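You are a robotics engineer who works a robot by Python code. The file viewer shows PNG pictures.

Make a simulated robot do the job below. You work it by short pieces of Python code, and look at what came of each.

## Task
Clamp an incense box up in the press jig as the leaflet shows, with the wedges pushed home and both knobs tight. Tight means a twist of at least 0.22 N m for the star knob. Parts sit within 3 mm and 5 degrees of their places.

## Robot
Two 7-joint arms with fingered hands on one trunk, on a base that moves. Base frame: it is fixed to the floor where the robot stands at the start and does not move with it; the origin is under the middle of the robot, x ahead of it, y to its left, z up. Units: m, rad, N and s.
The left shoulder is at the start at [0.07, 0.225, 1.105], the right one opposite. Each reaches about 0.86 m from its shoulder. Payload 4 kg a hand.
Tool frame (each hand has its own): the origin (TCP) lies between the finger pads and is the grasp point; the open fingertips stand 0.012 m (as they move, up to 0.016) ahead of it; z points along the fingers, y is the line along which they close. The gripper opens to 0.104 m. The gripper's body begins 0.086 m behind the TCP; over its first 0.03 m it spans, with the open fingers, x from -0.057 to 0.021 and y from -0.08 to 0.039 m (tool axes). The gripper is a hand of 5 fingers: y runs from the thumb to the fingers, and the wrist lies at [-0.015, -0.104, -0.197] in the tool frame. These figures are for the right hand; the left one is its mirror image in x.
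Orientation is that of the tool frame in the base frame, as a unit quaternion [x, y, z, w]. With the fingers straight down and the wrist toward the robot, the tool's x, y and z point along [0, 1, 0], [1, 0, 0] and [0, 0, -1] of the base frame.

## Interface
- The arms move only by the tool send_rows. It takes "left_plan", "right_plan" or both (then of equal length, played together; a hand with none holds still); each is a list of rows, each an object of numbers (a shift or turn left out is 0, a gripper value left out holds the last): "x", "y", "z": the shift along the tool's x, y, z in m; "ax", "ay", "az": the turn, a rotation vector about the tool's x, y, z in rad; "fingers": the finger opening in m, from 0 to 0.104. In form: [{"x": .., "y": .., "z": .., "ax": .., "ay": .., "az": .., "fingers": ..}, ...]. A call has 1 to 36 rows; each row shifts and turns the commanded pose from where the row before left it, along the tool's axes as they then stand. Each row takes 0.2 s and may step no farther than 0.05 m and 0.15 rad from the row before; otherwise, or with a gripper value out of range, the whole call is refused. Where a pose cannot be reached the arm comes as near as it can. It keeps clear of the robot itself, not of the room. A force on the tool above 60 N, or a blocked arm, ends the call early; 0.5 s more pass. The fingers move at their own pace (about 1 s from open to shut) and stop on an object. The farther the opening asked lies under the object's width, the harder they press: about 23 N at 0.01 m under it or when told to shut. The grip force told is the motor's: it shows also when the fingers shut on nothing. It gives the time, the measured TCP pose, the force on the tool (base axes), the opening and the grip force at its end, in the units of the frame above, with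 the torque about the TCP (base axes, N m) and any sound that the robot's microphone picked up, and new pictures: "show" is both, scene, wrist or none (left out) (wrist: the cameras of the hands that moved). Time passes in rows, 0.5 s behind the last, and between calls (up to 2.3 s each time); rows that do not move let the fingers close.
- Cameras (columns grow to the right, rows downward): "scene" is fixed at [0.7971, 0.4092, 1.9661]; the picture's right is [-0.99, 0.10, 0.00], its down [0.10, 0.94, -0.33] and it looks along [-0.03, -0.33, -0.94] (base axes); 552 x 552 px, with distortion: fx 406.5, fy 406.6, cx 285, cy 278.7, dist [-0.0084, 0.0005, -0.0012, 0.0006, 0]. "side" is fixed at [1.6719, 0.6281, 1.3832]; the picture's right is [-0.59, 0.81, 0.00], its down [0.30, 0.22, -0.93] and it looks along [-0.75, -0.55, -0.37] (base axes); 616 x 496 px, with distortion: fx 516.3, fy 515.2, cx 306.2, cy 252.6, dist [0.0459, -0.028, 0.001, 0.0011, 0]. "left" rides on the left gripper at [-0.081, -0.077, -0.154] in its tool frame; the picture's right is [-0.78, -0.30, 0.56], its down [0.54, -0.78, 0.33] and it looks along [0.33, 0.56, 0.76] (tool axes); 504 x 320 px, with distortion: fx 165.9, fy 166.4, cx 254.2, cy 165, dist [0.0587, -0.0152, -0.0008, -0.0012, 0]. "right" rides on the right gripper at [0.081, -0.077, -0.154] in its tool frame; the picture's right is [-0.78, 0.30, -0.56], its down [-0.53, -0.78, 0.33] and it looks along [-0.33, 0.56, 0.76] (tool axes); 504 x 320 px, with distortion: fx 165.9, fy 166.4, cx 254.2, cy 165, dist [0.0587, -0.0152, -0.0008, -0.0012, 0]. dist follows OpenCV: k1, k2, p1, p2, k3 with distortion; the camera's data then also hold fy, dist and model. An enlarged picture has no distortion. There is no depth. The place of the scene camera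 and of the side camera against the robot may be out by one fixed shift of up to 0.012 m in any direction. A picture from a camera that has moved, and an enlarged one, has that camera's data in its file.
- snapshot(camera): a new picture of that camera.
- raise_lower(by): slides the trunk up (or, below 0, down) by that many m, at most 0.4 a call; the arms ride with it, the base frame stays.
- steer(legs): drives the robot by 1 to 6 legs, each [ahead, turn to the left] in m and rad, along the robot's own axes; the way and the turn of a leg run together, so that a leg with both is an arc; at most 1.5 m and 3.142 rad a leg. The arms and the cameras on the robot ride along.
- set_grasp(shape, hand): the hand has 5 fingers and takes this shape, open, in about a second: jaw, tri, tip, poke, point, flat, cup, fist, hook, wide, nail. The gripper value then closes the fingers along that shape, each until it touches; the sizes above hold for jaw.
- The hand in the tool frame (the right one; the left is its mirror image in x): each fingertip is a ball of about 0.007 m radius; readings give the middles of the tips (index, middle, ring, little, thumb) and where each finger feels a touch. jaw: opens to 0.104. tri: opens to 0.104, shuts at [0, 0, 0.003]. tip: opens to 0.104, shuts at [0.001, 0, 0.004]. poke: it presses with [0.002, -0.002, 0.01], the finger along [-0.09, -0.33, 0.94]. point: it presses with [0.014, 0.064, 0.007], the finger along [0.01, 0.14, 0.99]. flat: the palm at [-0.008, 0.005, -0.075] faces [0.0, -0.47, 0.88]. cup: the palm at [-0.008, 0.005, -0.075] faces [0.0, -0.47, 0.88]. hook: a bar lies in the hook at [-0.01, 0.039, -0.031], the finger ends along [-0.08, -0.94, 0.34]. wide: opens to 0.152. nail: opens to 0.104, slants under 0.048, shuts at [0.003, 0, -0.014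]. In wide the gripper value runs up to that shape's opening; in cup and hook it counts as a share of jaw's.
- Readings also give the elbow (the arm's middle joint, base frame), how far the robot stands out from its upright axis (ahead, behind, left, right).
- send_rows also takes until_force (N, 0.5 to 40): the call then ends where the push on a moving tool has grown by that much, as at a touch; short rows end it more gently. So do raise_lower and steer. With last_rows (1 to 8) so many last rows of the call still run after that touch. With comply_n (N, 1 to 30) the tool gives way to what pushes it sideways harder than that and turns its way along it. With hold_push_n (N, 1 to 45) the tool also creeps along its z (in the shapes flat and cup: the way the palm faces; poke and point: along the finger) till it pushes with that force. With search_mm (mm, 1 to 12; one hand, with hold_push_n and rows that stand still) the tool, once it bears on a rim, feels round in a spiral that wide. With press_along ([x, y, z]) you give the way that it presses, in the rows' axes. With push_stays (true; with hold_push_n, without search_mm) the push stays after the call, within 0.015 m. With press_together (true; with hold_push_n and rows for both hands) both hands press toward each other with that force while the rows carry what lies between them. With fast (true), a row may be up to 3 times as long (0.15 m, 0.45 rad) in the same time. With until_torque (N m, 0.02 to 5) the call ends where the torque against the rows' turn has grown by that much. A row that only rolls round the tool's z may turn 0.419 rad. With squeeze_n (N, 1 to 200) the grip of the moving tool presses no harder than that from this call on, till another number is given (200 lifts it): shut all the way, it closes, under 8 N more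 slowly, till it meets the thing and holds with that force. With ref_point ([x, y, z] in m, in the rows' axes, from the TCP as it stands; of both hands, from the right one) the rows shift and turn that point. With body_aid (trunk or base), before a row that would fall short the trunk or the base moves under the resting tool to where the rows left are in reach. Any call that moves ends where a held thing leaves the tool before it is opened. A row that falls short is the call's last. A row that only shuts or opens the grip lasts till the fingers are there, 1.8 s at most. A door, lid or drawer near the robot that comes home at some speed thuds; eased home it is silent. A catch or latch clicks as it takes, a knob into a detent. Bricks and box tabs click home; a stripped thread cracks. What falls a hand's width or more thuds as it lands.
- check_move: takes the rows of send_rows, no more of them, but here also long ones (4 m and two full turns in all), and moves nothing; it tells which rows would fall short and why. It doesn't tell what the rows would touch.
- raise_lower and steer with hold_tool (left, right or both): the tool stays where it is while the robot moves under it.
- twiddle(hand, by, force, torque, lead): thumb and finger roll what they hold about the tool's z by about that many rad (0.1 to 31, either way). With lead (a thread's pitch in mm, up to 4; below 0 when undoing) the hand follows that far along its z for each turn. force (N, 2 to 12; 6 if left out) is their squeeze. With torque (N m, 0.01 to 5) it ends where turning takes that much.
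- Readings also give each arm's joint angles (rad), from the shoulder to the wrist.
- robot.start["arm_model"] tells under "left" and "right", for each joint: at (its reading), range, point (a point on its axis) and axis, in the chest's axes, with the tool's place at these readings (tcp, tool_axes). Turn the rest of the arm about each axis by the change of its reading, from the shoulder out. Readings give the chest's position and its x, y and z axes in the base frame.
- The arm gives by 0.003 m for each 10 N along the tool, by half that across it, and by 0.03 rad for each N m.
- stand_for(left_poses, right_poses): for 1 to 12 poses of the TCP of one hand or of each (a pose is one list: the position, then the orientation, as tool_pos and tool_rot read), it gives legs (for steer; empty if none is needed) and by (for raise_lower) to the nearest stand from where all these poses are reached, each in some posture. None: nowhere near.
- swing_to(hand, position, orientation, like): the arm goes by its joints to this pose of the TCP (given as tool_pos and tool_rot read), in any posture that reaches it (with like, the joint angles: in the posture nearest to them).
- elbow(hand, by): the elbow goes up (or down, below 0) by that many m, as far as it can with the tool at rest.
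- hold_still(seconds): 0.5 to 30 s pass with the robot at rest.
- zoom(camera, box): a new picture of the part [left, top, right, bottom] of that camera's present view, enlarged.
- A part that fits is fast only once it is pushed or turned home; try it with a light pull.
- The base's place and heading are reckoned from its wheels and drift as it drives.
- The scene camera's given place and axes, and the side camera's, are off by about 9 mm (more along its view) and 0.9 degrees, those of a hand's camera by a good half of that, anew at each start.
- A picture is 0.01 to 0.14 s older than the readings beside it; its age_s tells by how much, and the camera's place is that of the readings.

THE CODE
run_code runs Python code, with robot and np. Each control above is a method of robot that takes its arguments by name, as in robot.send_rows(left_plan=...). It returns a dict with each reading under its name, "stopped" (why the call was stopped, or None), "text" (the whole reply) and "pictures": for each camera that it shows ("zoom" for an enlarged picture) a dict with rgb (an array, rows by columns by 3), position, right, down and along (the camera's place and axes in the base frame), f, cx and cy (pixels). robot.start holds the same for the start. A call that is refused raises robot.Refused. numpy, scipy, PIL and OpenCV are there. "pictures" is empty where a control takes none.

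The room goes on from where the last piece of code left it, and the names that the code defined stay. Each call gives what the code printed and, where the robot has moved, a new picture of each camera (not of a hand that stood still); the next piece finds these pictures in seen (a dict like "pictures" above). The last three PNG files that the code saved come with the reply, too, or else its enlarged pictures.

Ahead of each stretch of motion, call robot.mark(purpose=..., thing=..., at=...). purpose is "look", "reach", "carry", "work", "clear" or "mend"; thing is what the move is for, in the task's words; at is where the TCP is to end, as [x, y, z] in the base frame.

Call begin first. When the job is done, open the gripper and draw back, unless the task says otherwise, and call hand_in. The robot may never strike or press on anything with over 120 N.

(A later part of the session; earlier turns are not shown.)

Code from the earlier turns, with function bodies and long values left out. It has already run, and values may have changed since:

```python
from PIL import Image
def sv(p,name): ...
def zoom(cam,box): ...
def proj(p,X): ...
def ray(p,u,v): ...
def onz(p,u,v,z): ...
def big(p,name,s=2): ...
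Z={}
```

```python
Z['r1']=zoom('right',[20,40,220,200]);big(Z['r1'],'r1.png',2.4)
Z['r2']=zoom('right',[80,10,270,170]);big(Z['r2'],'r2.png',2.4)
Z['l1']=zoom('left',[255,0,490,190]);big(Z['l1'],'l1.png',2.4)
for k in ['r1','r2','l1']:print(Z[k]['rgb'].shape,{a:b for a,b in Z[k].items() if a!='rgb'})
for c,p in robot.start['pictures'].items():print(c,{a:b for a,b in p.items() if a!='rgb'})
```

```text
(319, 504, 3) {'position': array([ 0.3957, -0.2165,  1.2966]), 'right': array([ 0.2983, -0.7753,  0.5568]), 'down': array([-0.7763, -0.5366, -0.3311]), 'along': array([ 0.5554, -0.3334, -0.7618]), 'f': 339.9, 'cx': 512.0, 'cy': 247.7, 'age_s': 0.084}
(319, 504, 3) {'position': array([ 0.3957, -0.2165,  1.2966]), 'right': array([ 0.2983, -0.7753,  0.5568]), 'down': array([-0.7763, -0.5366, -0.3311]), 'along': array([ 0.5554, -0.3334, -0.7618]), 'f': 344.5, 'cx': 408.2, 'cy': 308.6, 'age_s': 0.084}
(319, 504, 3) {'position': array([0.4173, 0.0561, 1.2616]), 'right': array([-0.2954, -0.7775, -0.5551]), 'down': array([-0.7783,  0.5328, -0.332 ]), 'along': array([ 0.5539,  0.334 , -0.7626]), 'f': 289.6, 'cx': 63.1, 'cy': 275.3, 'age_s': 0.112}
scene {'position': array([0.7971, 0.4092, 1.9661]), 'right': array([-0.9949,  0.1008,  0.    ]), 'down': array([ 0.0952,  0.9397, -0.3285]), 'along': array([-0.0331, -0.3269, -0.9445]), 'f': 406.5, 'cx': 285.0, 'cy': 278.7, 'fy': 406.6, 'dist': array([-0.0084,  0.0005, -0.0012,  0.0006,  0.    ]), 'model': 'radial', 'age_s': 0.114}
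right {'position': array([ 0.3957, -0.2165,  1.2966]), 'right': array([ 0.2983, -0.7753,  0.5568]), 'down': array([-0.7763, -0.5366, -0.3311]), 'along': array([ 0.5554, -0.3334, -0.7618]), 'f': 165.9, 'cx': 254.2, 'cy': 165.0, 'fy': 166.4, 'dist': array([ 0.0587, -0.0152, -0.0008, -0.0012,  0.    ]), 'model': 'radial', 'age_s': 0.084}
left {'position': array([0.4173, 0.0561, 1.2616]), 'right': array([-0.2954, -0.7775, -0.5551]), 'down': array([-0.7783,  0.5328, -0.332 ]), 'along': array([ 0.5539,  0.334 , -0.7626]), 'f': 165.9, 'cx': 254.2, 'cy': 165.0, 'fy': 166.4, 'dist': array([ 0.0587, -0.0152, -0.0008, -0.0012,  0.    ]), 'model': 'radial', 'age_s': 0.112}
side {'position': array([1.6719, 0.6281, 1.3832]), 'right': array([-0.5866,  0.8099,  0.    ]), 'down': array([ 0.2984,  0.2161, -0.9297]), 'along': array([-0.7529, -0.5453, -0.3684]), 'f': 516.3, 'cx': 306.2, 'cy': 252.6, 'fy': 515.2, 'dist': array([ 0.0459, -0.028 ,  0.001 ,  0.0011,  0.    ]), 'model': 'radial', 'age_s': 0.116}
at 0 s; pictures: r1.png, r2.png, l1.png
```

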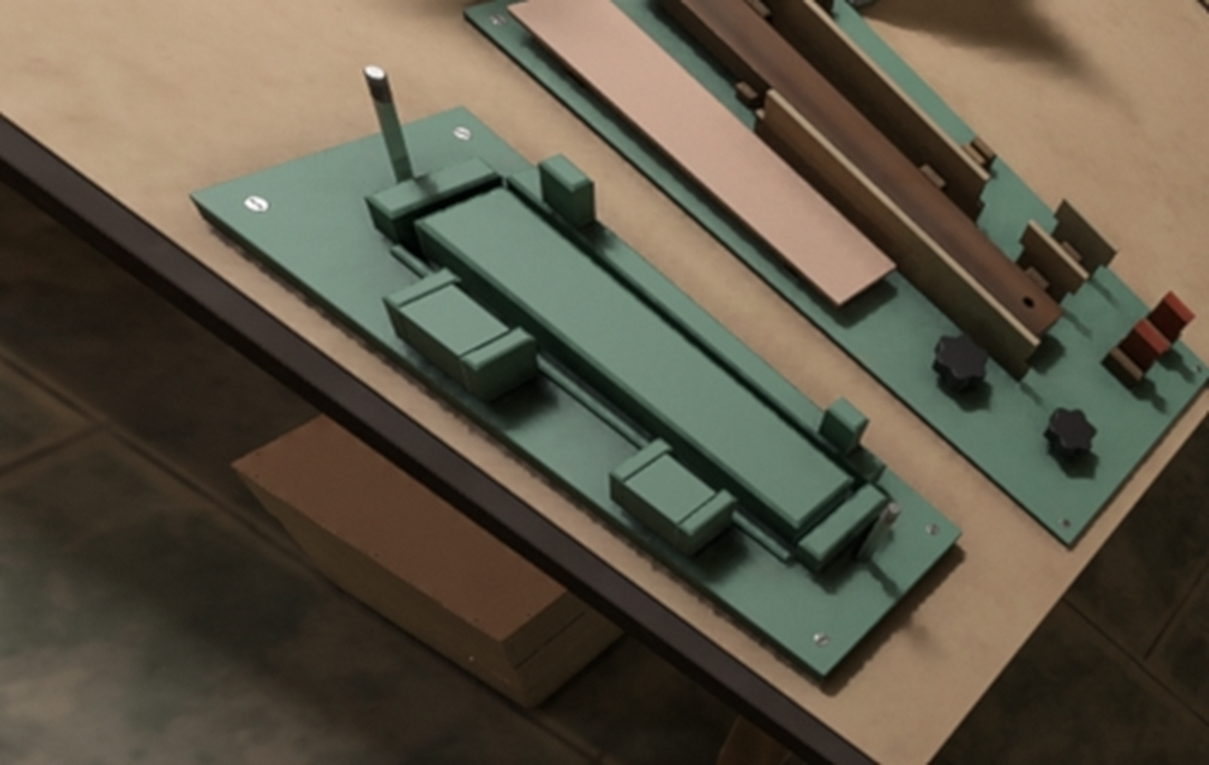

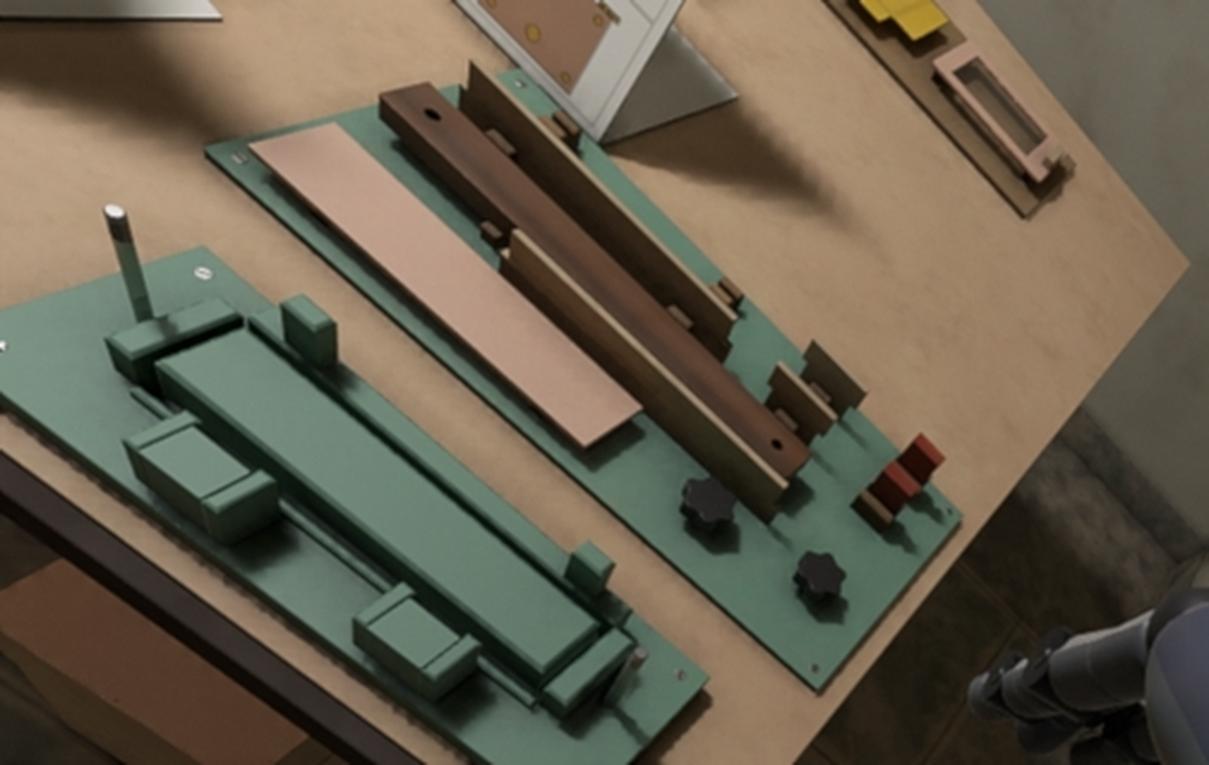

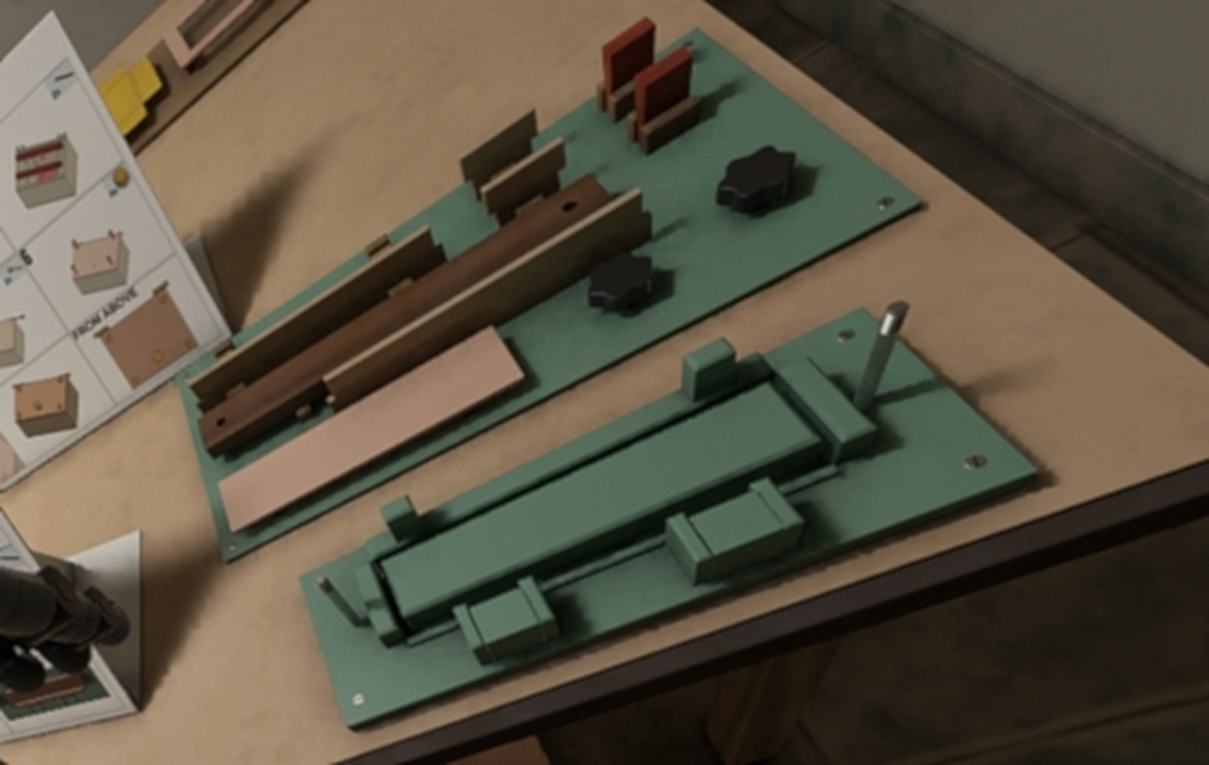

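```python
from scipy.spatial.transform import Rotation as Rot
from scipy.optimize import least_squares
np.set_printoptions(precision=4,suppress=True,linewidth=150)
CAM={}  # picture name -> camera name
for k in ['j1','j2','t1','t2']:CAM[k]='scene'
for k in ['sj','st']:CAM[k]='side'
CAM['r1']=CAM['r2']='right';CAM['l1']='left'
SC={k:2 for k in Z};SC.update(r1=2.4,r2=2.4,l1=2.4)
OBS={
'j1':dict(JFR=(388,214),JNR=(778,233),SR=(584,137),CFR=(338,165),CNR=(839,187),TNR=(94,10)),
'j2':dict(JFL=(393,884),JNL=(820,906),SL=(609,738),CFL=(333,941),CNL=(884,970),PNR=(109,147),PNL=(45,1082)),
't1':dict(TFR=(239,131),TNR=(1076,169),HR=(614,536),PFR=(800,848),PNR=(1029,858)),
't2':dict(TFL=(80,957),TNL=(1022,1010),HL=(564,833),PFR=(862,14),PNR=(1090,25),PFL=(782,947),PNL=(1026,959)),
'sj':dict(JFR=(101,416),JFL=(876,767),JNL=(1103,652),SR=(240,180),SL=(948,452),CFR=(42,418),CFL=(884,804),CNL=(1177,653),TNL=(857,991),PNR=(213,617),PNL=(836,919)),
'st':dict(TFR=(127,422),TNR=(761,202),JFR=(1078,160),HR=(718,351)),
'r1':dict(JNL=(256,204),JFL=(462,133),JFR=(932,529),JNR=(822,639),SL=(375,73),SR=(892,510),TNL=(497,20),TNR=(1065,523),TFR=(1199,368),HR=(1029,301)),
'r2':dict(TNL=(239,159),TFL=(519,84),TNR=(815,668),TFR=(949,511),JFL=(203,273),JFR=(681,675),HL=(432,114),HR=(777,444),PNL=(249,146),PFL=(336,123),PFR=(642,407),PNR=(586,446)),
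'l1':dict(JNR=(975,462),JFR=(846,335),JNL=(358,699),SR=(898,306),SL=(322,579),TNR=(884,203),TNL=(232,548),TFR=(687,45),HR=(570,206),HL=(220,422),PNR=(525,376),PFR=(492,326),PFL=(219,484),PNL=(233,530)),
}
CN=['scene','side','right','left']
def camR(p):
    M=np.stack([p['right'],p['down'],p['along']],1)
    U,_,V=np.linalg.svd(M);return U@V
def corr(p,c):
    # c: 6-vector in the camera's own frame
    R=camR(p);R2=R@Rot.from_rotvec(c[3:]).as_matrix()
    q=dict(p);q['position']=p['position']+R@c[:3];q['right'],q['down'],q['along']=R2.T
    return q
def unb(k,uv): return (np.array(uv,float)+0.5)/SC[k]-0.5
def tri(rs):
    A=np.zeros((3,3));b=np.zeros(3)
    for o,d in rs:
        M=np.eye(3)-np.outer(d,d);A+=M;b+=M@o
    return np.linalg.solve(A,b)
EXTRA=[]
KNOWN={}
def BA(verbose=True):
    global CC,P
    names=sorted({n for k in OBS for n in OBS[k] if n not in KNOWN})
    X0=[tri([(Z[k]['position'],ray(Z[k],*unb(k,OBS[k][n]))) for k in OBS if n in OBS[k]]) for n in names]
    def res(x,det=False):
        cc={c:x[6*i:6*i+6] for i,c in enumerate(CN)}
        pts={n:x[24+3*i:27+3*i] for i,n in enumerate(names)}
        r=[];D=[]
        for k in OBS:
            q=corr(Z[k],cc[CAM[k]])
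            for n,uv in OBS[k].items():
                X=pts[n] if n in pts else KNOWN[n][0]
                e=proj(q,X)[0]-unb(k,uv)
                s=0.7 if n in pts else np.hypot(0.7,KNOWN[n][1]*q['f']/np.linalg.norm(X-q['position']))
                r+=list(e/s);D.append((k,n,e))
        for c in CN:
            r+=list(cc[c][:3]/(0.008 if c in('scene','side') else 0.003))+list(cc[c][3:]/(0.010 if c in('scene','side') else 0.0055))
        for g in [['JFR','JNR','JFL','JNL'],['TFR','TNR','TFL','TNL'],['SR','SL'],['HR','HL'],['PFR','PNR','PFL','PNL'],['CFR','CFL','CNL','CNR']]:
            z=np.array([pts[n][2] for n in g]);r+=list((z-z.mean())/0.0002)
        for f in EXTRA:r+=list(f(pts))
        if det:return cc,pts,D
        return np.array(r)
    x0=np.concatenate([np.zeros(24),np.ravel(X0)])
    s=least_squares(res,x0,loss='soft_l1',f_scale=2,x_scale=0.01)
    CC,P,D=res(s.x,True)
    if verbose:
        print('cost',s.cost,len(s.fun))
        for c in CN:print(c,CC[c])
        for n in names:print(n,P[n])
        for k,n,e in D:
            if np.linalg.norm(e)>1.3:print(k,n,e)
    return s
# far-near corner only seen by scene: add the hand views
OBS['r1'].update(CNR=(825,676),CNL=(190,196),CFL=(462,106),CFR=(961,532))
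OBS['l1'].update(CNR=(1036,471),CFR=(866,307),CFL=(299,579),CNL=(351,725))
s=BA()
```

```text
cost 24.711257841809292 212
scene [-0.0041 -0.0066  0.0086  0.0022 -0.0046  0.0111]
side [ 0.0069  0.0119 -0.0007  0.0016 -0.001  -0.0072]
right [ 0.0024 -0.0003 -0.0028 -0.0041  0.0039  0.0027]
left [ 0.      0.0008  0.0014 -0.0021  0.0046 -0.0078]
CFL [0.7422 0.1141 0.7919]
CFR [ 0.6816 -0.2414  0.7918]
CNL [0.6119 0.1357 0.7918]
CNR [ 0.5518 -0.2196  0.7918]
HL [0.9198 0.1031 0.813 ]
HR [ 0.8708 -0.1898  0.8129]
JFL [0.7263 0.102  0.7928]
JFR [ 0.6708 -0.2248  0.7929]
JNL [0.6251 0.1189 0.7928]
JNR [ 0.5699 -0.2076  0.7928]
PFL [0.8717 0.133  0.7997]
PFR [ 0.8314 -0.1039  0.7997]
PNL [0.8145 0.1423 0.7997]
PNR [ 0.7743 -0.0946  0.7997]
SL [0.678  0.0927 0.8683]
SR [ 0.6281 -0.2001  0.8683]
TFL [1.0409 0.1128 0.7827]
TFR [ 0.9643 -0.3385  0.7827]
TNL [0.8168 0.1509 0.7827]
TNR [ 0.7404 -0.3006  0.7827]
l1 CFR [-1.8676  0.0246]
l1 CNL [-1.1832  0.689 ]
at 0 s; pictures: none, as the robot has not moved
```

```python
def setframe():
    global O,EA,EB,TH
    O=(P['SL']+P['SR'])/2;O=np.array([O[0],O[1],0])
    d=(P['SL']-P['SR'])+(P['JFL']-P['JFR'])+(P['JNL']-P['JNR'])+(P['TFL']-P['TFR'])+(P['TNL']-P['TNR'])
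    d[2]=0;EB=d/np.linalg.norm(d);EA=np.array([EB[1],-EB[0],0]);TH=np.arctan2(EA[1],EA[0])
setframe();print(O,EA,EB,np.degrees(TH))
def J(X):
    X=np.asarray(X)-O;return np.array([X@EA,X@EB,X[2]])
def W(a,b,z):return O+a*EA+b*EB+np.array([0,0,z])
def C(k):return corr(Z[k],CC[CAM[k]])
def at(k,uv,z):return J(onz(C(k),*unb(k,uv),z))*1000
def T(*obs):
    rs=[(C(k)['position'],ray(C(k),*unb(k,uv))) for k,uv in obs]
    X=tri(rs);e=[np.linalg.norm(np.cross(X-o,d))*1000 for o,d in rs]
    return np.round(J(X)*1000,1),np.round(e,1)
for n in P:print(n,np.round(J(P[n])*1000,1))
print('core top FL',T(('j2',(513,641)),('sj',(797,586))))
print('core top NL',T(('j2',(690,650)),('sj',(893,548))))
print('core chamfer FL',T(('j2',(501,657)),('sj',(797,599))))
print('core chamfer NL',T(('j2',(697,666)),('sj',(902,558))))
print('fence FL chamf',T(('j2',(400,675)),('sj',(755,639))))
print('fence FL bottom',T(('j2',(399,702)),('sj',(755,710))))
print('endstop FL chamf',T(('j2',(472,739)),('sj',(836,635))))
print('endstop NL chamf',T(('j2',(718,752)),('sj',(969,574))))
print('endstop FL bot',T(('j2',(471,766)),('sj',(836,708))))
print('post L chamf FL',T(('j2',(418,555)),('sj',(708,505))))
print('post L bot FL',T(('j2',(415,592)),('sj',(708,603))))
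print('pocket L cheek FL chamf',T(('j2',(751,538)),('sj',(848,488))))
print('pocket L cheek NL chamf',T(('j2',(882,544)),('sj',(917,457))))
print('wall1 top L near',T(('t2',(770,432)),('sj',(326,750))))
print('wall1 top L far',T(('t2',(745,431)),('sj',(311,756))))
print('wall1 top R far',T(('t1',(760,412)),('st',(759,235))))
print('wedge far top FL',T(('t1',(221,246)),('st',(260,324))))
print('wedge far top NL',T(('t1',(277,248)),('st',(305,309))))
print('wedge far top FR',T(('t1',(234,145)),('st',(205,292))))
print('wedge far top NR',T(('t1',(289,146)),('st',(249,278))))
print('wedge far bot FL',T(('t1',(267,340)),('st',(286,478))))
print('wedge far bot NL',T(('t1',(290,340)),('st',(307,472))))
print('end far top FR',T(('t1',(217,432)),('st',(376,393))))
print('end far bot FL',T(('t1',(223,691)),('st',(494,607))))
print('end far bot NL',T(('t1',(245,692)),('st',(510,601))))
print('knob',T(('t1',(861,254)),('st',(697,222))))
print('knob2',T(('t1',(916,567)),('st',(942,288))))
print('bar FR',T(('t1',(545,458)),('st',(616,349))))
print('bar NR',T(('t1',(699,464)),('st',(729,309))))
```

```text
[ 0.6531 -0.0537  0.    ] [ 0.9859 -0.1673  0.    ] [0.1673 0.9859 0.    ] -9.62891635576189
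CFL [ 59.8 180.4 791.9]
CFR [  59.6 -180.2  791.8]
CNL [-72.2 179.9 791.8]
CNR [ -72.1 -180.5  791.8]
HL [236.7 199.3 813. ]
HR [237.4 -97.8 812.9]
JFL [ 46.2 165.8 792.8]
JFR [  46.1 -165.7  792.9]
JNL [-56.4 165.5 792.8]
JNR [ -56.3 -165.6  792.8]
PFL [184.4 220.7 799.7]
PFR [184.3 -19.6 799.7]
PNL [126.4 220.3 799.7]
PNR [126.4 -20.  799.7]
SL [  0.1 148.5 868.3]
SR [  -0.1 -148.5  868.3]
TFL [354.5 229.1 782.7]
TFR [ 354.5 -228.7  782.7]
TNL [127.2 229.1 782.7]
TNR [ 127.4 -228.8  782.7]
core top FL (array([ 20.5, 112.1, 821. ]), array([0.5, 0.5]))
core top NL (array([-22.1, 111.7, 819. ]), array([0.8, 0.8]))
core chamfer FL (array([ 23.3, 115.2, 818.7]), array([0.1, 0.1]))
core chamfer NL (array([-23.9, 114.2, 815.9]), array([0.4, 0.4]))
fence FL chamf (array([ 47.1, 120.4, 816.2]), array([0.2, 0.2]))
fence FL bottom (array([ 46.5, 120.6, 793.6]), array([0.5, 0.5]))
endstop FL chamf (array([ 29.4, 135.4, 816.7]), array([0., 0.]))
endstop NL chamf (array([-29.3, 135.3, 816.2]), array([0.2, 0.2]))
endstop FL bot (array([ 28.5, 135.5, 793.4]), array([0.2, 0.2]))
post L chamf FL (array([ 45.3, 100.5, 850.2]), array([0.6, 0.6]))
post L bot FL (array([ 44.6, 100.2, 819.3]), array([0.1, 0.1]))
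pocket L cheek FL chamf (array([-35.2,  83.8, 824.6]), array([0., 0.]))
pocket L cheek NL chamf (array([-66.6,  83.9, 825.2]), array([0.2, 0.2]))
wall1 top L near (array([194.8, 102. , 828. ]), array([0.1, 0.1]))
wall1 top L far (array([200.6, 102.3, 828.6]), array([0.2, 0.2]))
wall1 top R far (array([ 200.9, -126.9,  828.2]), array([0.3, 0.3]))
wedge far top FL (array([ 343.2, -165.1,  832.9]), array([0.2, 0.2]))
wedge far top NL (array([ 328.7, -165.4,  832.6]), array([0.2, 0.2]))
wedge far top FR (array([ 343.3, -195. ,  832.5]), array([0.1, 0.1]))
wedge far top NR (array([ 329. , -195.6,  832.1]), array([0., 0.]))
wedge far bot FL (array([ 339.6, -165.6,  783.2]), array([0.2, 0.2]))
wedge far bot NL (array([ 333.2, -165.7,  782.9]), array([0.2, 0.2]))
end far top FR (array([ 338.7, -113.6,  828.8]), array([0.1, 0.1]))
end far bot FL (array([338.9, -61.9, 783.9]), array([0.3, 0.3]))
end far bot NL (array([333.4, -62.4, 783.3]), array([0.1, 0.1]))
knob (array([ 181.1, -186.9,  806.1]), array([0.1, 0.1]))
knob2 (array([159.4, -94.6, 808.7]), array([0.8, 0.8]))
bar FR (array([ 257.3, -119.4,  812.4]), array([0.1, 0.1]))
bar NR (array([ 217.5, -120. ,  811.8]), array([0.1, 0.1]))
at 0 s; pictures: none, as the robot has not moved
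```

```python
def nz(k,cam,box,s=2,save=True):
    Z[k]=zoom(cam,box);CAM[k]=cam;SC[k]=s
    if save:big(Z[k],k+'.png',s)
nz('s2','side',[315,255,385,311])
nz('s3','side',[150,275,220,331])
nz('j3','scene',[300,260,350,310])
```

```text
at 0 s; pictures: s2.png, s3.png, j3.png
```

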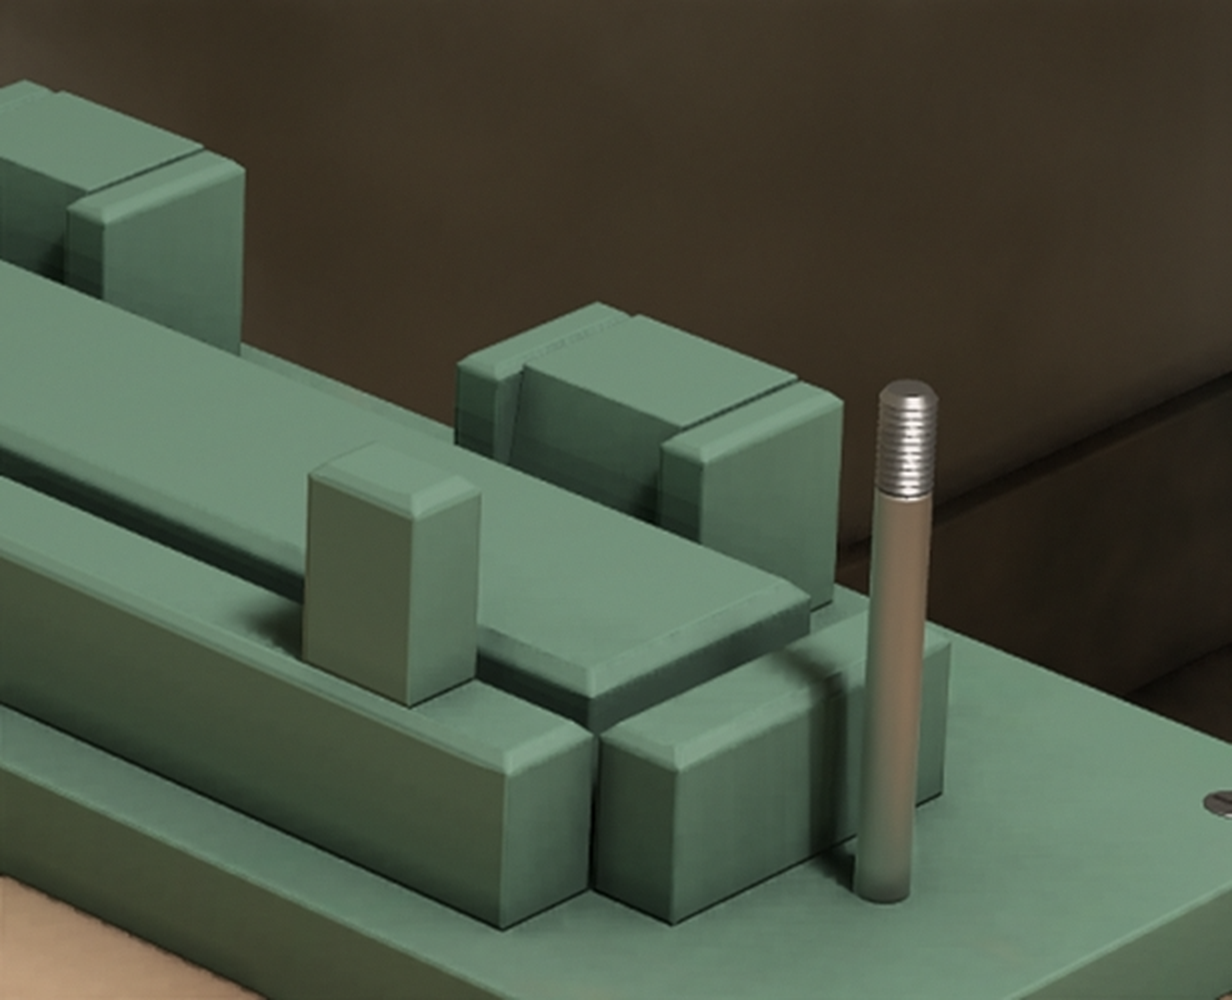

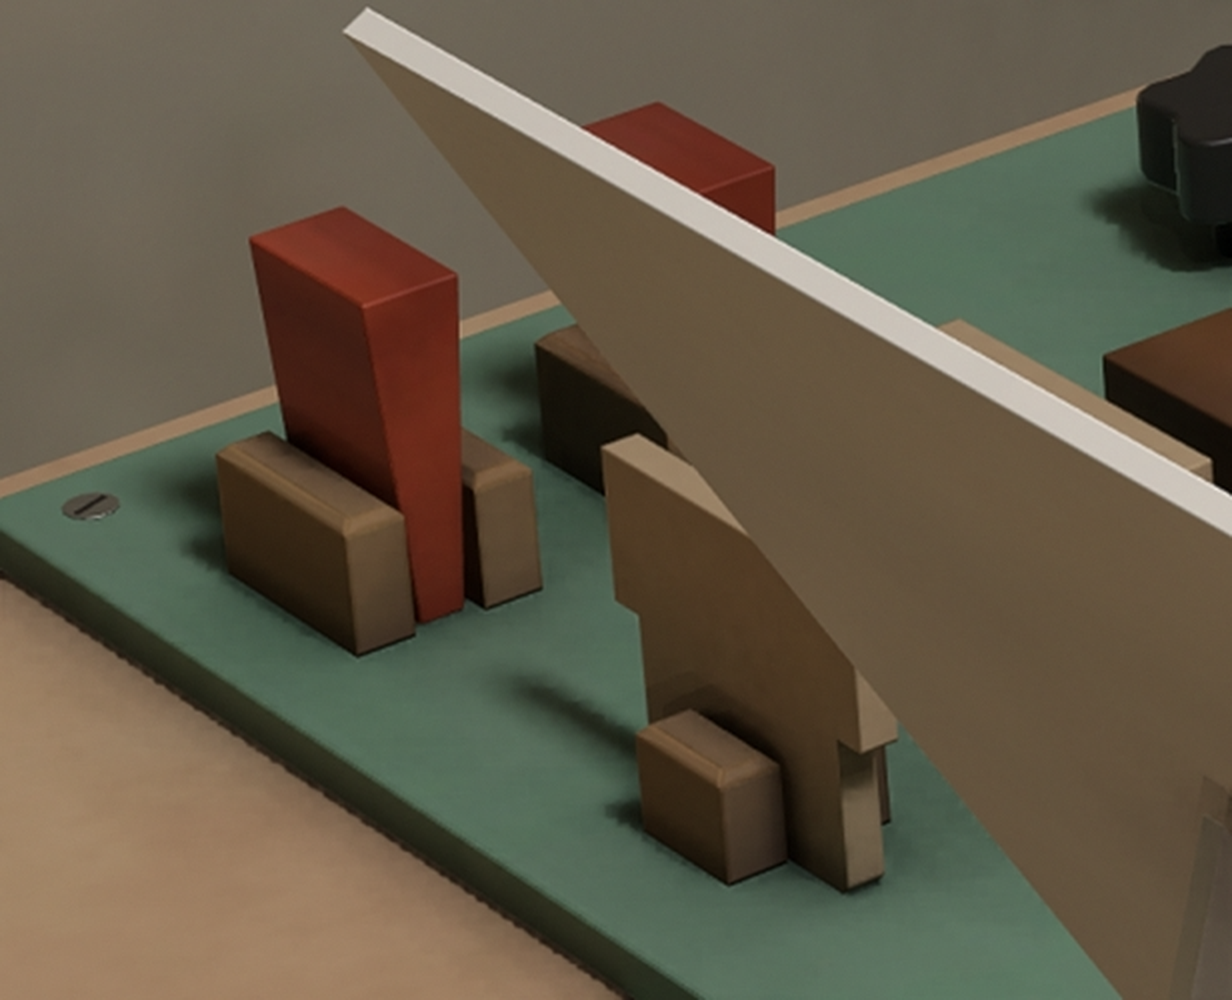

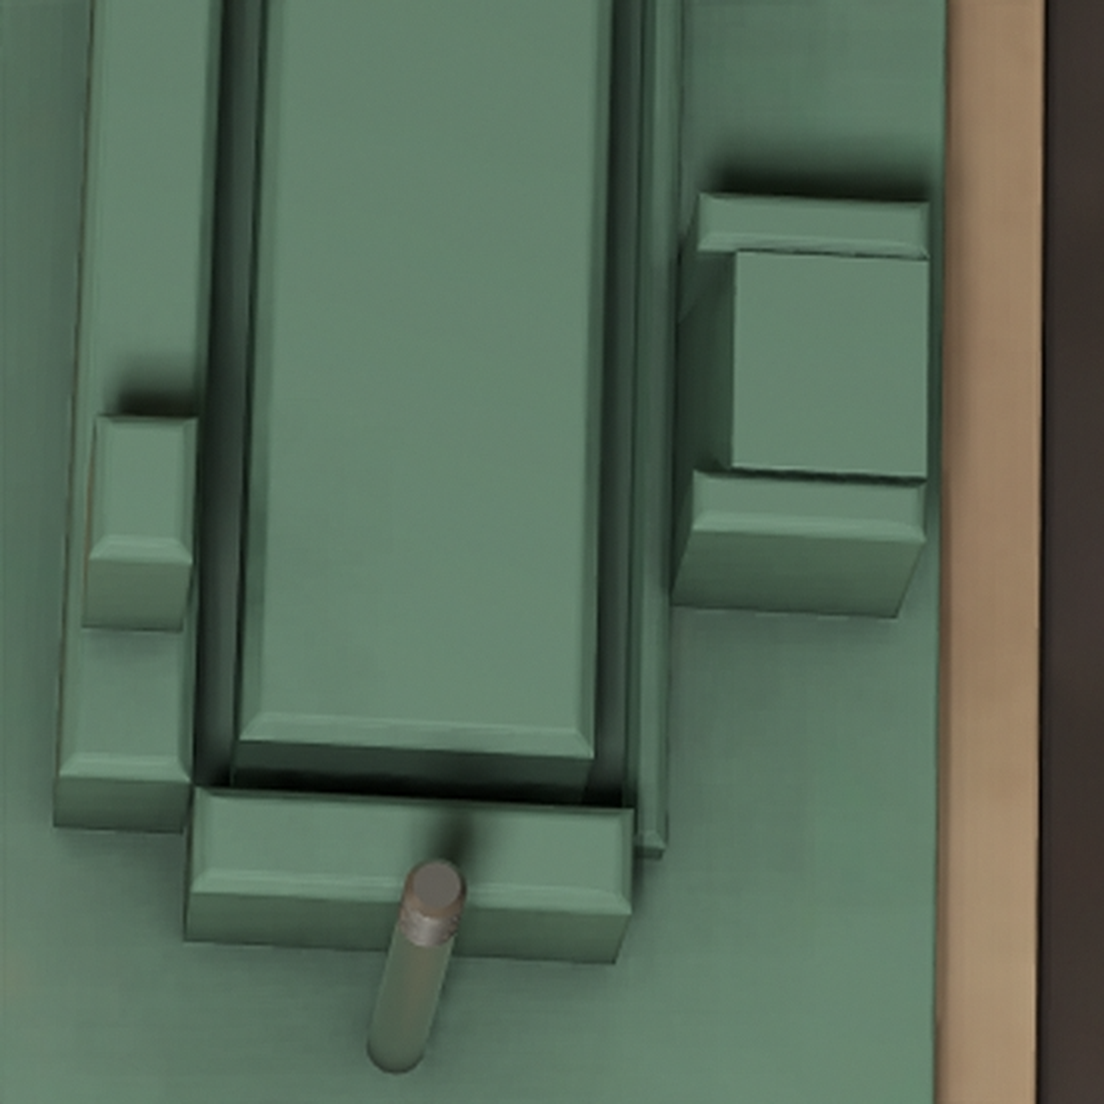

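```python
for nm,a,b in [
('core ch FL',(240,741),(594,698)),('core ch NL',(594,758),(811,599)),
('core top FL',(263,713),(591,668)),
('fence ch FL',(59,776),(507,776)),('fence ch NL',(190,782),(594,736)),('fence bot FL',(54,826),(502,930)),('fence bot NL',(182,832),(590,888)),
('stop ch FL',(190,893),(677,770)),('stop ch NL',(630,913),(951,644)),('stop ch FR',(195,787),(601,735)),('stop bot FL',(185,940),(672,924)),('stop bot NL',(615,963),(942,795)),
('post ch FL',(90,558),(415,519)),('post ch NL',(191,563),(482,492)),('post ch FR',(98,415),(308,476)),('post bot FL',(84,626),(409,707)),('post bot NL',(181,630),(475,679)),
('back top FR',(736,252),(524,366)),('back top FL',(732,466),(683,428)),('back top NL',(925,476),(797,378)),('back top NR',(927,258),(637,314)),
('cheek ch FL',(692,529),(702,463)),('cheek ch NL',(924,539),(844,402)),('cheek ch FR',(694,471),(661,446)),('cheekR ch FR',(700,193),(457,365)),('cheekR ch FL',(697,250),(494,378)),('cheek bot NL',(897,617),(833,603)),
('stud base',(396,1046),(882,891)),('stud top',(436,885),(909,388))]:
    print(nm,*T(('j3',a),('s2',b)))
print('lip',at('j3',(637,848),0.797),at('j3',(665,850),0.797),at('j3',(661,858),0.7925))
for nm,a,b in [('w FL',(221,246),(365,307)),('w NL',(277,248),(458,274)),('w FR',(234,145),(249,241)),('w NR',(289,146),(344,207)),('wb FL',(267,340),(423,624)),('wb NL',(290,340),(463,609)),
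('e FR',(217,432),(602,446)),('e NR',(239,433),(638,434)),('eb FL',(223,691),(847,892)),('eb NL',(245,692),(882,879)),('e notch FL',(203,675),(862,751)),('e notch NL',(226,676),(896,740)),('w2 NL',(470,256),(775,167)),('w2 NR',(482,155),(659,102))]:
    print(nm,*T(('t1',a),('s3',b)))
```

```text
core ch FL [ 23. 115. 818.] [0.1 0.1]
core ch NL [-24.  114.5 817.4] [0. 0.]
core top FL [ 20.2 111.8 820.5] [0.2 0.2]
fence ch FL [ 46.9 120.5 816.2] [0. 0.]
fence ch NL [ 29.3 120.6 816.3] [0.2 0.2]
fence bot FL [ 46.7 120.5 792.6] [0. 0.]
fence bot NL [ 29.2 120.7 793. ] [0.3 0.3]
stop ch FL [ 28.9 135.7 816.3] [0.2 0.2]
stop ch NL [-29.5 135.4 815.9] [0.2 0.2]
stop ch FR [ 28.7 121.3 816.5] [0.1 0.1]
stop bot FL [ 28.4 135.4 792.6] [0. 0.]
stop bot NL [-29.6 135.4 792.2] [0. 0.]
post ch FL [ 44.7 100.2 847.1] [0.1 0.1]
post ch NL [ 31.4 100.3 847. ] [0.3 0.3]
post ch FR [ 44.5  80.2 846.8] [0. 0.]
post bot FL [ 44.5 100.2 818.5] [0. 0.]
post bot NL [ 31.4 100.3 818.5] [0.3 0.3]
back top FR [-40.7  44.9 825.8] [0. 0.]
back top FL [-40.8  75.5 825.9] [0.2 0.2]
back top NL [-66.5  75.5 825.9] [0.1 0.1]
back top NR [-66.3  44.5 826.4] [0.1 0.1]
cheek ch FL [-35.6  84.  824.7] [0.1 0.1]
cheek ch NL [-66.7  84.1 824.9] [0.3 0.3]
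cheek ch FR [-35.8  75.9 824.7] [0. 0.]
cheekR ch FR [-35.8  36.2 824.7] [0. 0.]
cheekR ch FL [-35.3  44.3 825.2] [0.4 0.4]
cheek bot NL [-66.9  84.2 792.2] [0. 0.]
stud base [ -0.5 148.6 792.3] [0. 0.]
stud top [ -0.4 148.5 868.6] [0.2 0.2]
lip [-31.7958 120.4906 797.    ] [-35.5693 120.5614 797.    ] [-35.4592 120.3614 792.5   ]
w FL [ 343.1 -165.3  832.3] [0. 0.]
w NL [ 328.7 -165.5  832.3] [0. 0.]
w FR [ 343.3 -195.3  831.8] [0. 0.]
w NR [ 328.8 -195.3  832.3] [0.2 0.2]
wb FL [ 339.4 -165.3  783. ] [0.2 0.2]
wb NL [ 333.1 -165.5  783. ] [0.4 0.4]
e FR [ 338.8 -113.8  828.7] [0. 0.]
e NR [ 333.2 -114.   828.4] [0. 0.]
eb FL [339.  -62.1 783.4] [0.3 0.3]
eb NL [333.4 -62.4 783. ] [0.2 0.2]
e notch FL [339.2 -55.6 806.7] [0.4 0.4]
e notch NL [333.6 -56.2 805.9] [0.3 0.3]
w2 NL [ 278.7 -165.7  832.3] [0.2 0.2]
w2 NR [ 278.5 -195.4  832.3] [0.2 0.2]
at 0 s; pictures: none, as the robot has not moved
```

```python
def onb(k,uv,b):
    q=C(k);d=ray(q,*unb(k,uv));o=q['position'];t=(b-(o-O)@EB)/(d@EB);return np.round(J(o+t*d)*1000,1)
def ona(k,uv,a):
    q=C(k);d=ray(q,*unb(k,uv));o=q['position'];t=(a-(o-O)@EA)/(d@EA);return np.round(J(o+t*d)*1000,1)
print(onb('s2',(524,366),.0445),onb('s2',(510,460),.0445),onb('j3',(736,252),.0445),onb('j3',(680,320),.0445))
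zt=0.8284
print('wall1',[at('t1',u,zt).round(1) for u in [(760,412),(782,413)]],[at('t2',u,zt).round(1) for u in [(745,431),(770,432)]])
print('wall2',[at('t1',u,zt).round(1) for u in [(371,801),(393,802)]],[at('t2',u,zt).round(1) for u in [(327,872),(351,873)]])
print('end1',[at('t1',u,zt).round(1) for u in [(217,432),(239,433),(190,637),(213,638)]])
print('end2',[at('t1',u,zt).round(1) for u in [(413,441),(435,442),(388,646),(411,647)]])
print('wedge2',[at('t1',u,.8323).round(1) for u in [(426,153),(482,155),(414,253),(470,256)]])
print('bar',[at('t1',u,.8125).round(1) for u in [(545,458),(699,464)]],[at('t2',u,.8125).round(1) for u in [(471,917),(644,924)]])
nz('k1','scene',[250,190,300,240])
nz('s4','side',[200,265,270,321])
nz('lf','scene',[240,490,290,540],save=False)
Image.fromarray(Z['lf']['rgb']).rotate(-90,expand=True).resize((1104,1104),Image.LANCZOS).save('lf.png')
```

```text
[-41.2  44.5 825.5] [-38.8  44.5 811. ] [-40.8  44.5 824.9] [-36.   44.5 797.2]
wall1 [array([ 201.1, -127.1,  828.4]), array([ 195.5, -127.1,  828.4])] [array([200.8, 102.1, 828.4]), array([194.8, 102. , 828.4])]
wall2 [array([288.7, -14.2, 828.4]), array([283.2, -14.2, 828.4])] [array([288.7, 215.2, 828.4]), array([283.1, 215.2, 828.4])]
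end1 [array([ 338.8, -114. ,  828.4]), array([ 333.2, -114. ,  828.4]), array([338.9, -56.3, 828.4]), array([333.1, -56.4, 828.4])]
end2 [array([ 288.7, -114.1,  828.4]), array([ 283. , -114.1,  828.4]), array([289. , -56.6, 828.4]), array([283.2, -56.6, 828.4])]
wedge2 [array([ 293.2, -195.3,  832.3]), array([ 278.7, -195.5,  832.3]), array([ 293.3, -165.9,  832.3]), array([ 278.8, -165.8,  832.3])]
bar [array([ 257.3, -119.3,  812.5]), array([ 217.5, -119.7,  812.5])] [array([256.7, 220.5, 812.5]), array([215.9, 219.9, 812.5])]
at 0 s; pictures: k1.png, s4.png, lf.png
```

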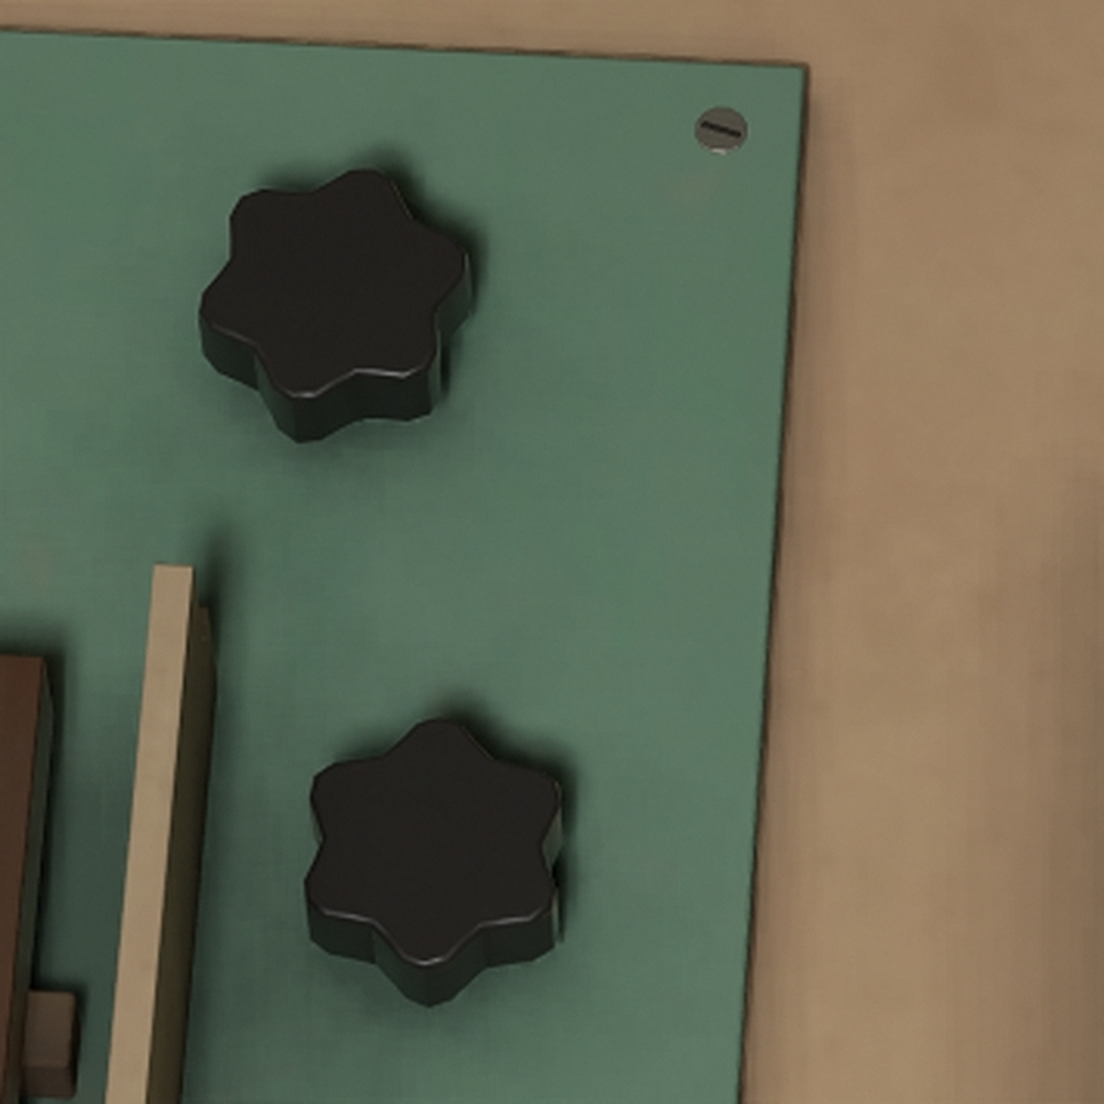

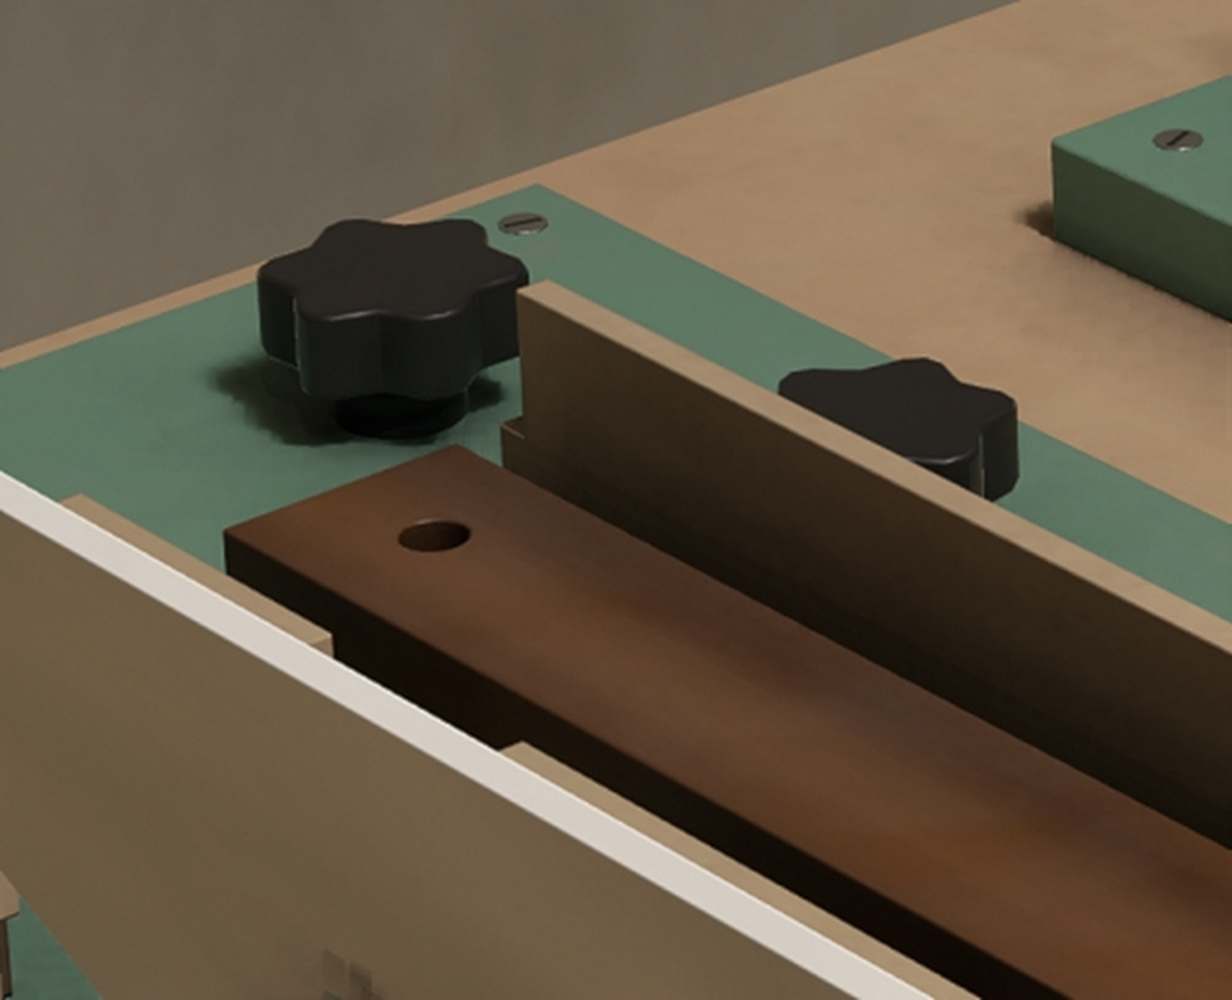

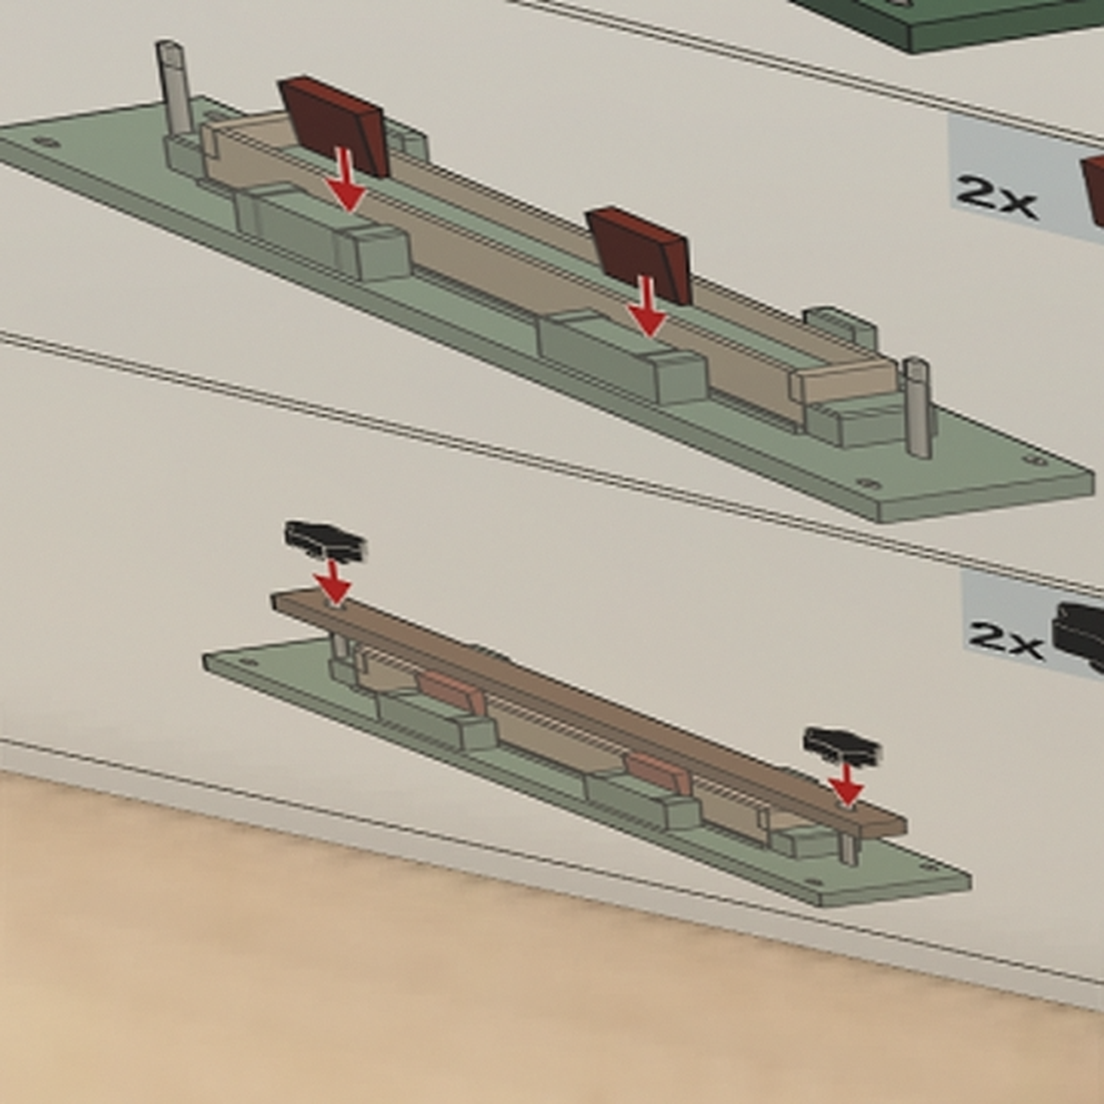

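```python
print('k1',T(('k1',(334,284.7)),('s4',(395,268.7))))
kz=T(('k1',(334,284.7)),('s4',(395,268.7)))[0][2]/1000
L1=[(370,172),(465,260),(425,372),(302,396),(201,310),(241,198)];L2=[(443,720),(558,787),(550,912),(430,963),(308,898),(317,777)]
for L in (L1,L2):
    q=np.array([at('k1',u,kz) for u in L]);c=q.mean(0);print(c,np.linalg.norm(q-c,axis=1),np.degrees(np.arctan2(*(q-c)[:,1::-1].T)))
print('valley',at('k1',(352,372),kz),at('k1',(313,190),kz))
print('knob side',onb('s4',(315,320),-.178),onb('s4',(318,398),-.178))
def Rdown(yaw=0,pitch=0):
    # tool y along EA turned by yaw (ccw from above); pitch>0 leans the fingers toward tool +y
    t=TH+yaw;y=np.array([np.cos(t),np.sin(t),0]);z=np.array([0,0,-1.]);x=np.cross(y,z)
    return np.stack([x,y,z],1)@Rot.from_rotvec([-pitch,0,0]).as_matrix()
def pose(a,b,z,yaw=0,pitch=0):return list(W(a,b,z))+list(Rot.from_matrix(Rdown(yaw,pitch)).as_quat())
ps=[pose(.286,.1,.82),pose(.286,.1,.9),pose(.336,-.085,.82),pose(.336,-.18,.82),pose(.336,-.18,.9),pose(-.035,.06,.84),pose(-.035,-.06,.9),pose(0,.1175,.83,np.pi/2),pose(0,-.1175,.83,np.pi/2),pose(0,.1485,.88),pose(0,-.1485,.88)]
print(robot.stand_for(right_poses=ps))
S0=robot.start['pictures']
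sc=corr(S0['scene'],CC['scene'])
print('table corner',onz(sc,351,191,.776),'edge',onz(sc,350,540,.776),'side',onz(sc,0,176,.776))
print('wall foot',onz(sc,400,178,0),onz(sc,500,181,0))
nz('u1','left',[200,130,504,320]);nz('u2','right',[0,60,300,250])
nz('h1','side',[240,40,380,160])
```

```text
k1 (array([ 181.1, -185.9,  806.1]), array([0., 0.]))
[ 181.0821 -185.9995  806.1   ] [19.3256 19.5022 19.8135 18.8855 19.7852 20.0074] [-101.6184 -164.977   136.2233   80.0046   15.438   -42.7806]
[160.0664 -96.6974 806.1   ] [19.49   19.6316 19.9256 18.9549 19.8812 19.8954] [ -89.6147 -150.2728  149.7658   92.1918   29.2179  -28.3734]
valley [ 177.3881 -171.7217  806.1   ] [ 185.3212 -201.4837  806.1   ]
knob side [ 201.  -178.   806.7] [ 201.3 -178.   794.1]
{'stopped': None, 'text': 'legs: [[0.3, 0.0], [0.0, 0.262]]\nby: 0.2', 'legs': [[0.3, 0.0], [0.0, 0.262]], 'by': 0.2, 'pictures': {}}
table corner [ 0.5116 -0.2967  0.776 ] edge [0.6781 0.6974 0.776 ] side [ 1.6889 -0.4915  0.776 ]
wall foot [ 0.0377 -0.804   0.    ] [-0.5085 -0.7214  0.    ]
at 0 s; pictures: scene, side, u1.png, u2.png, h1.png
```

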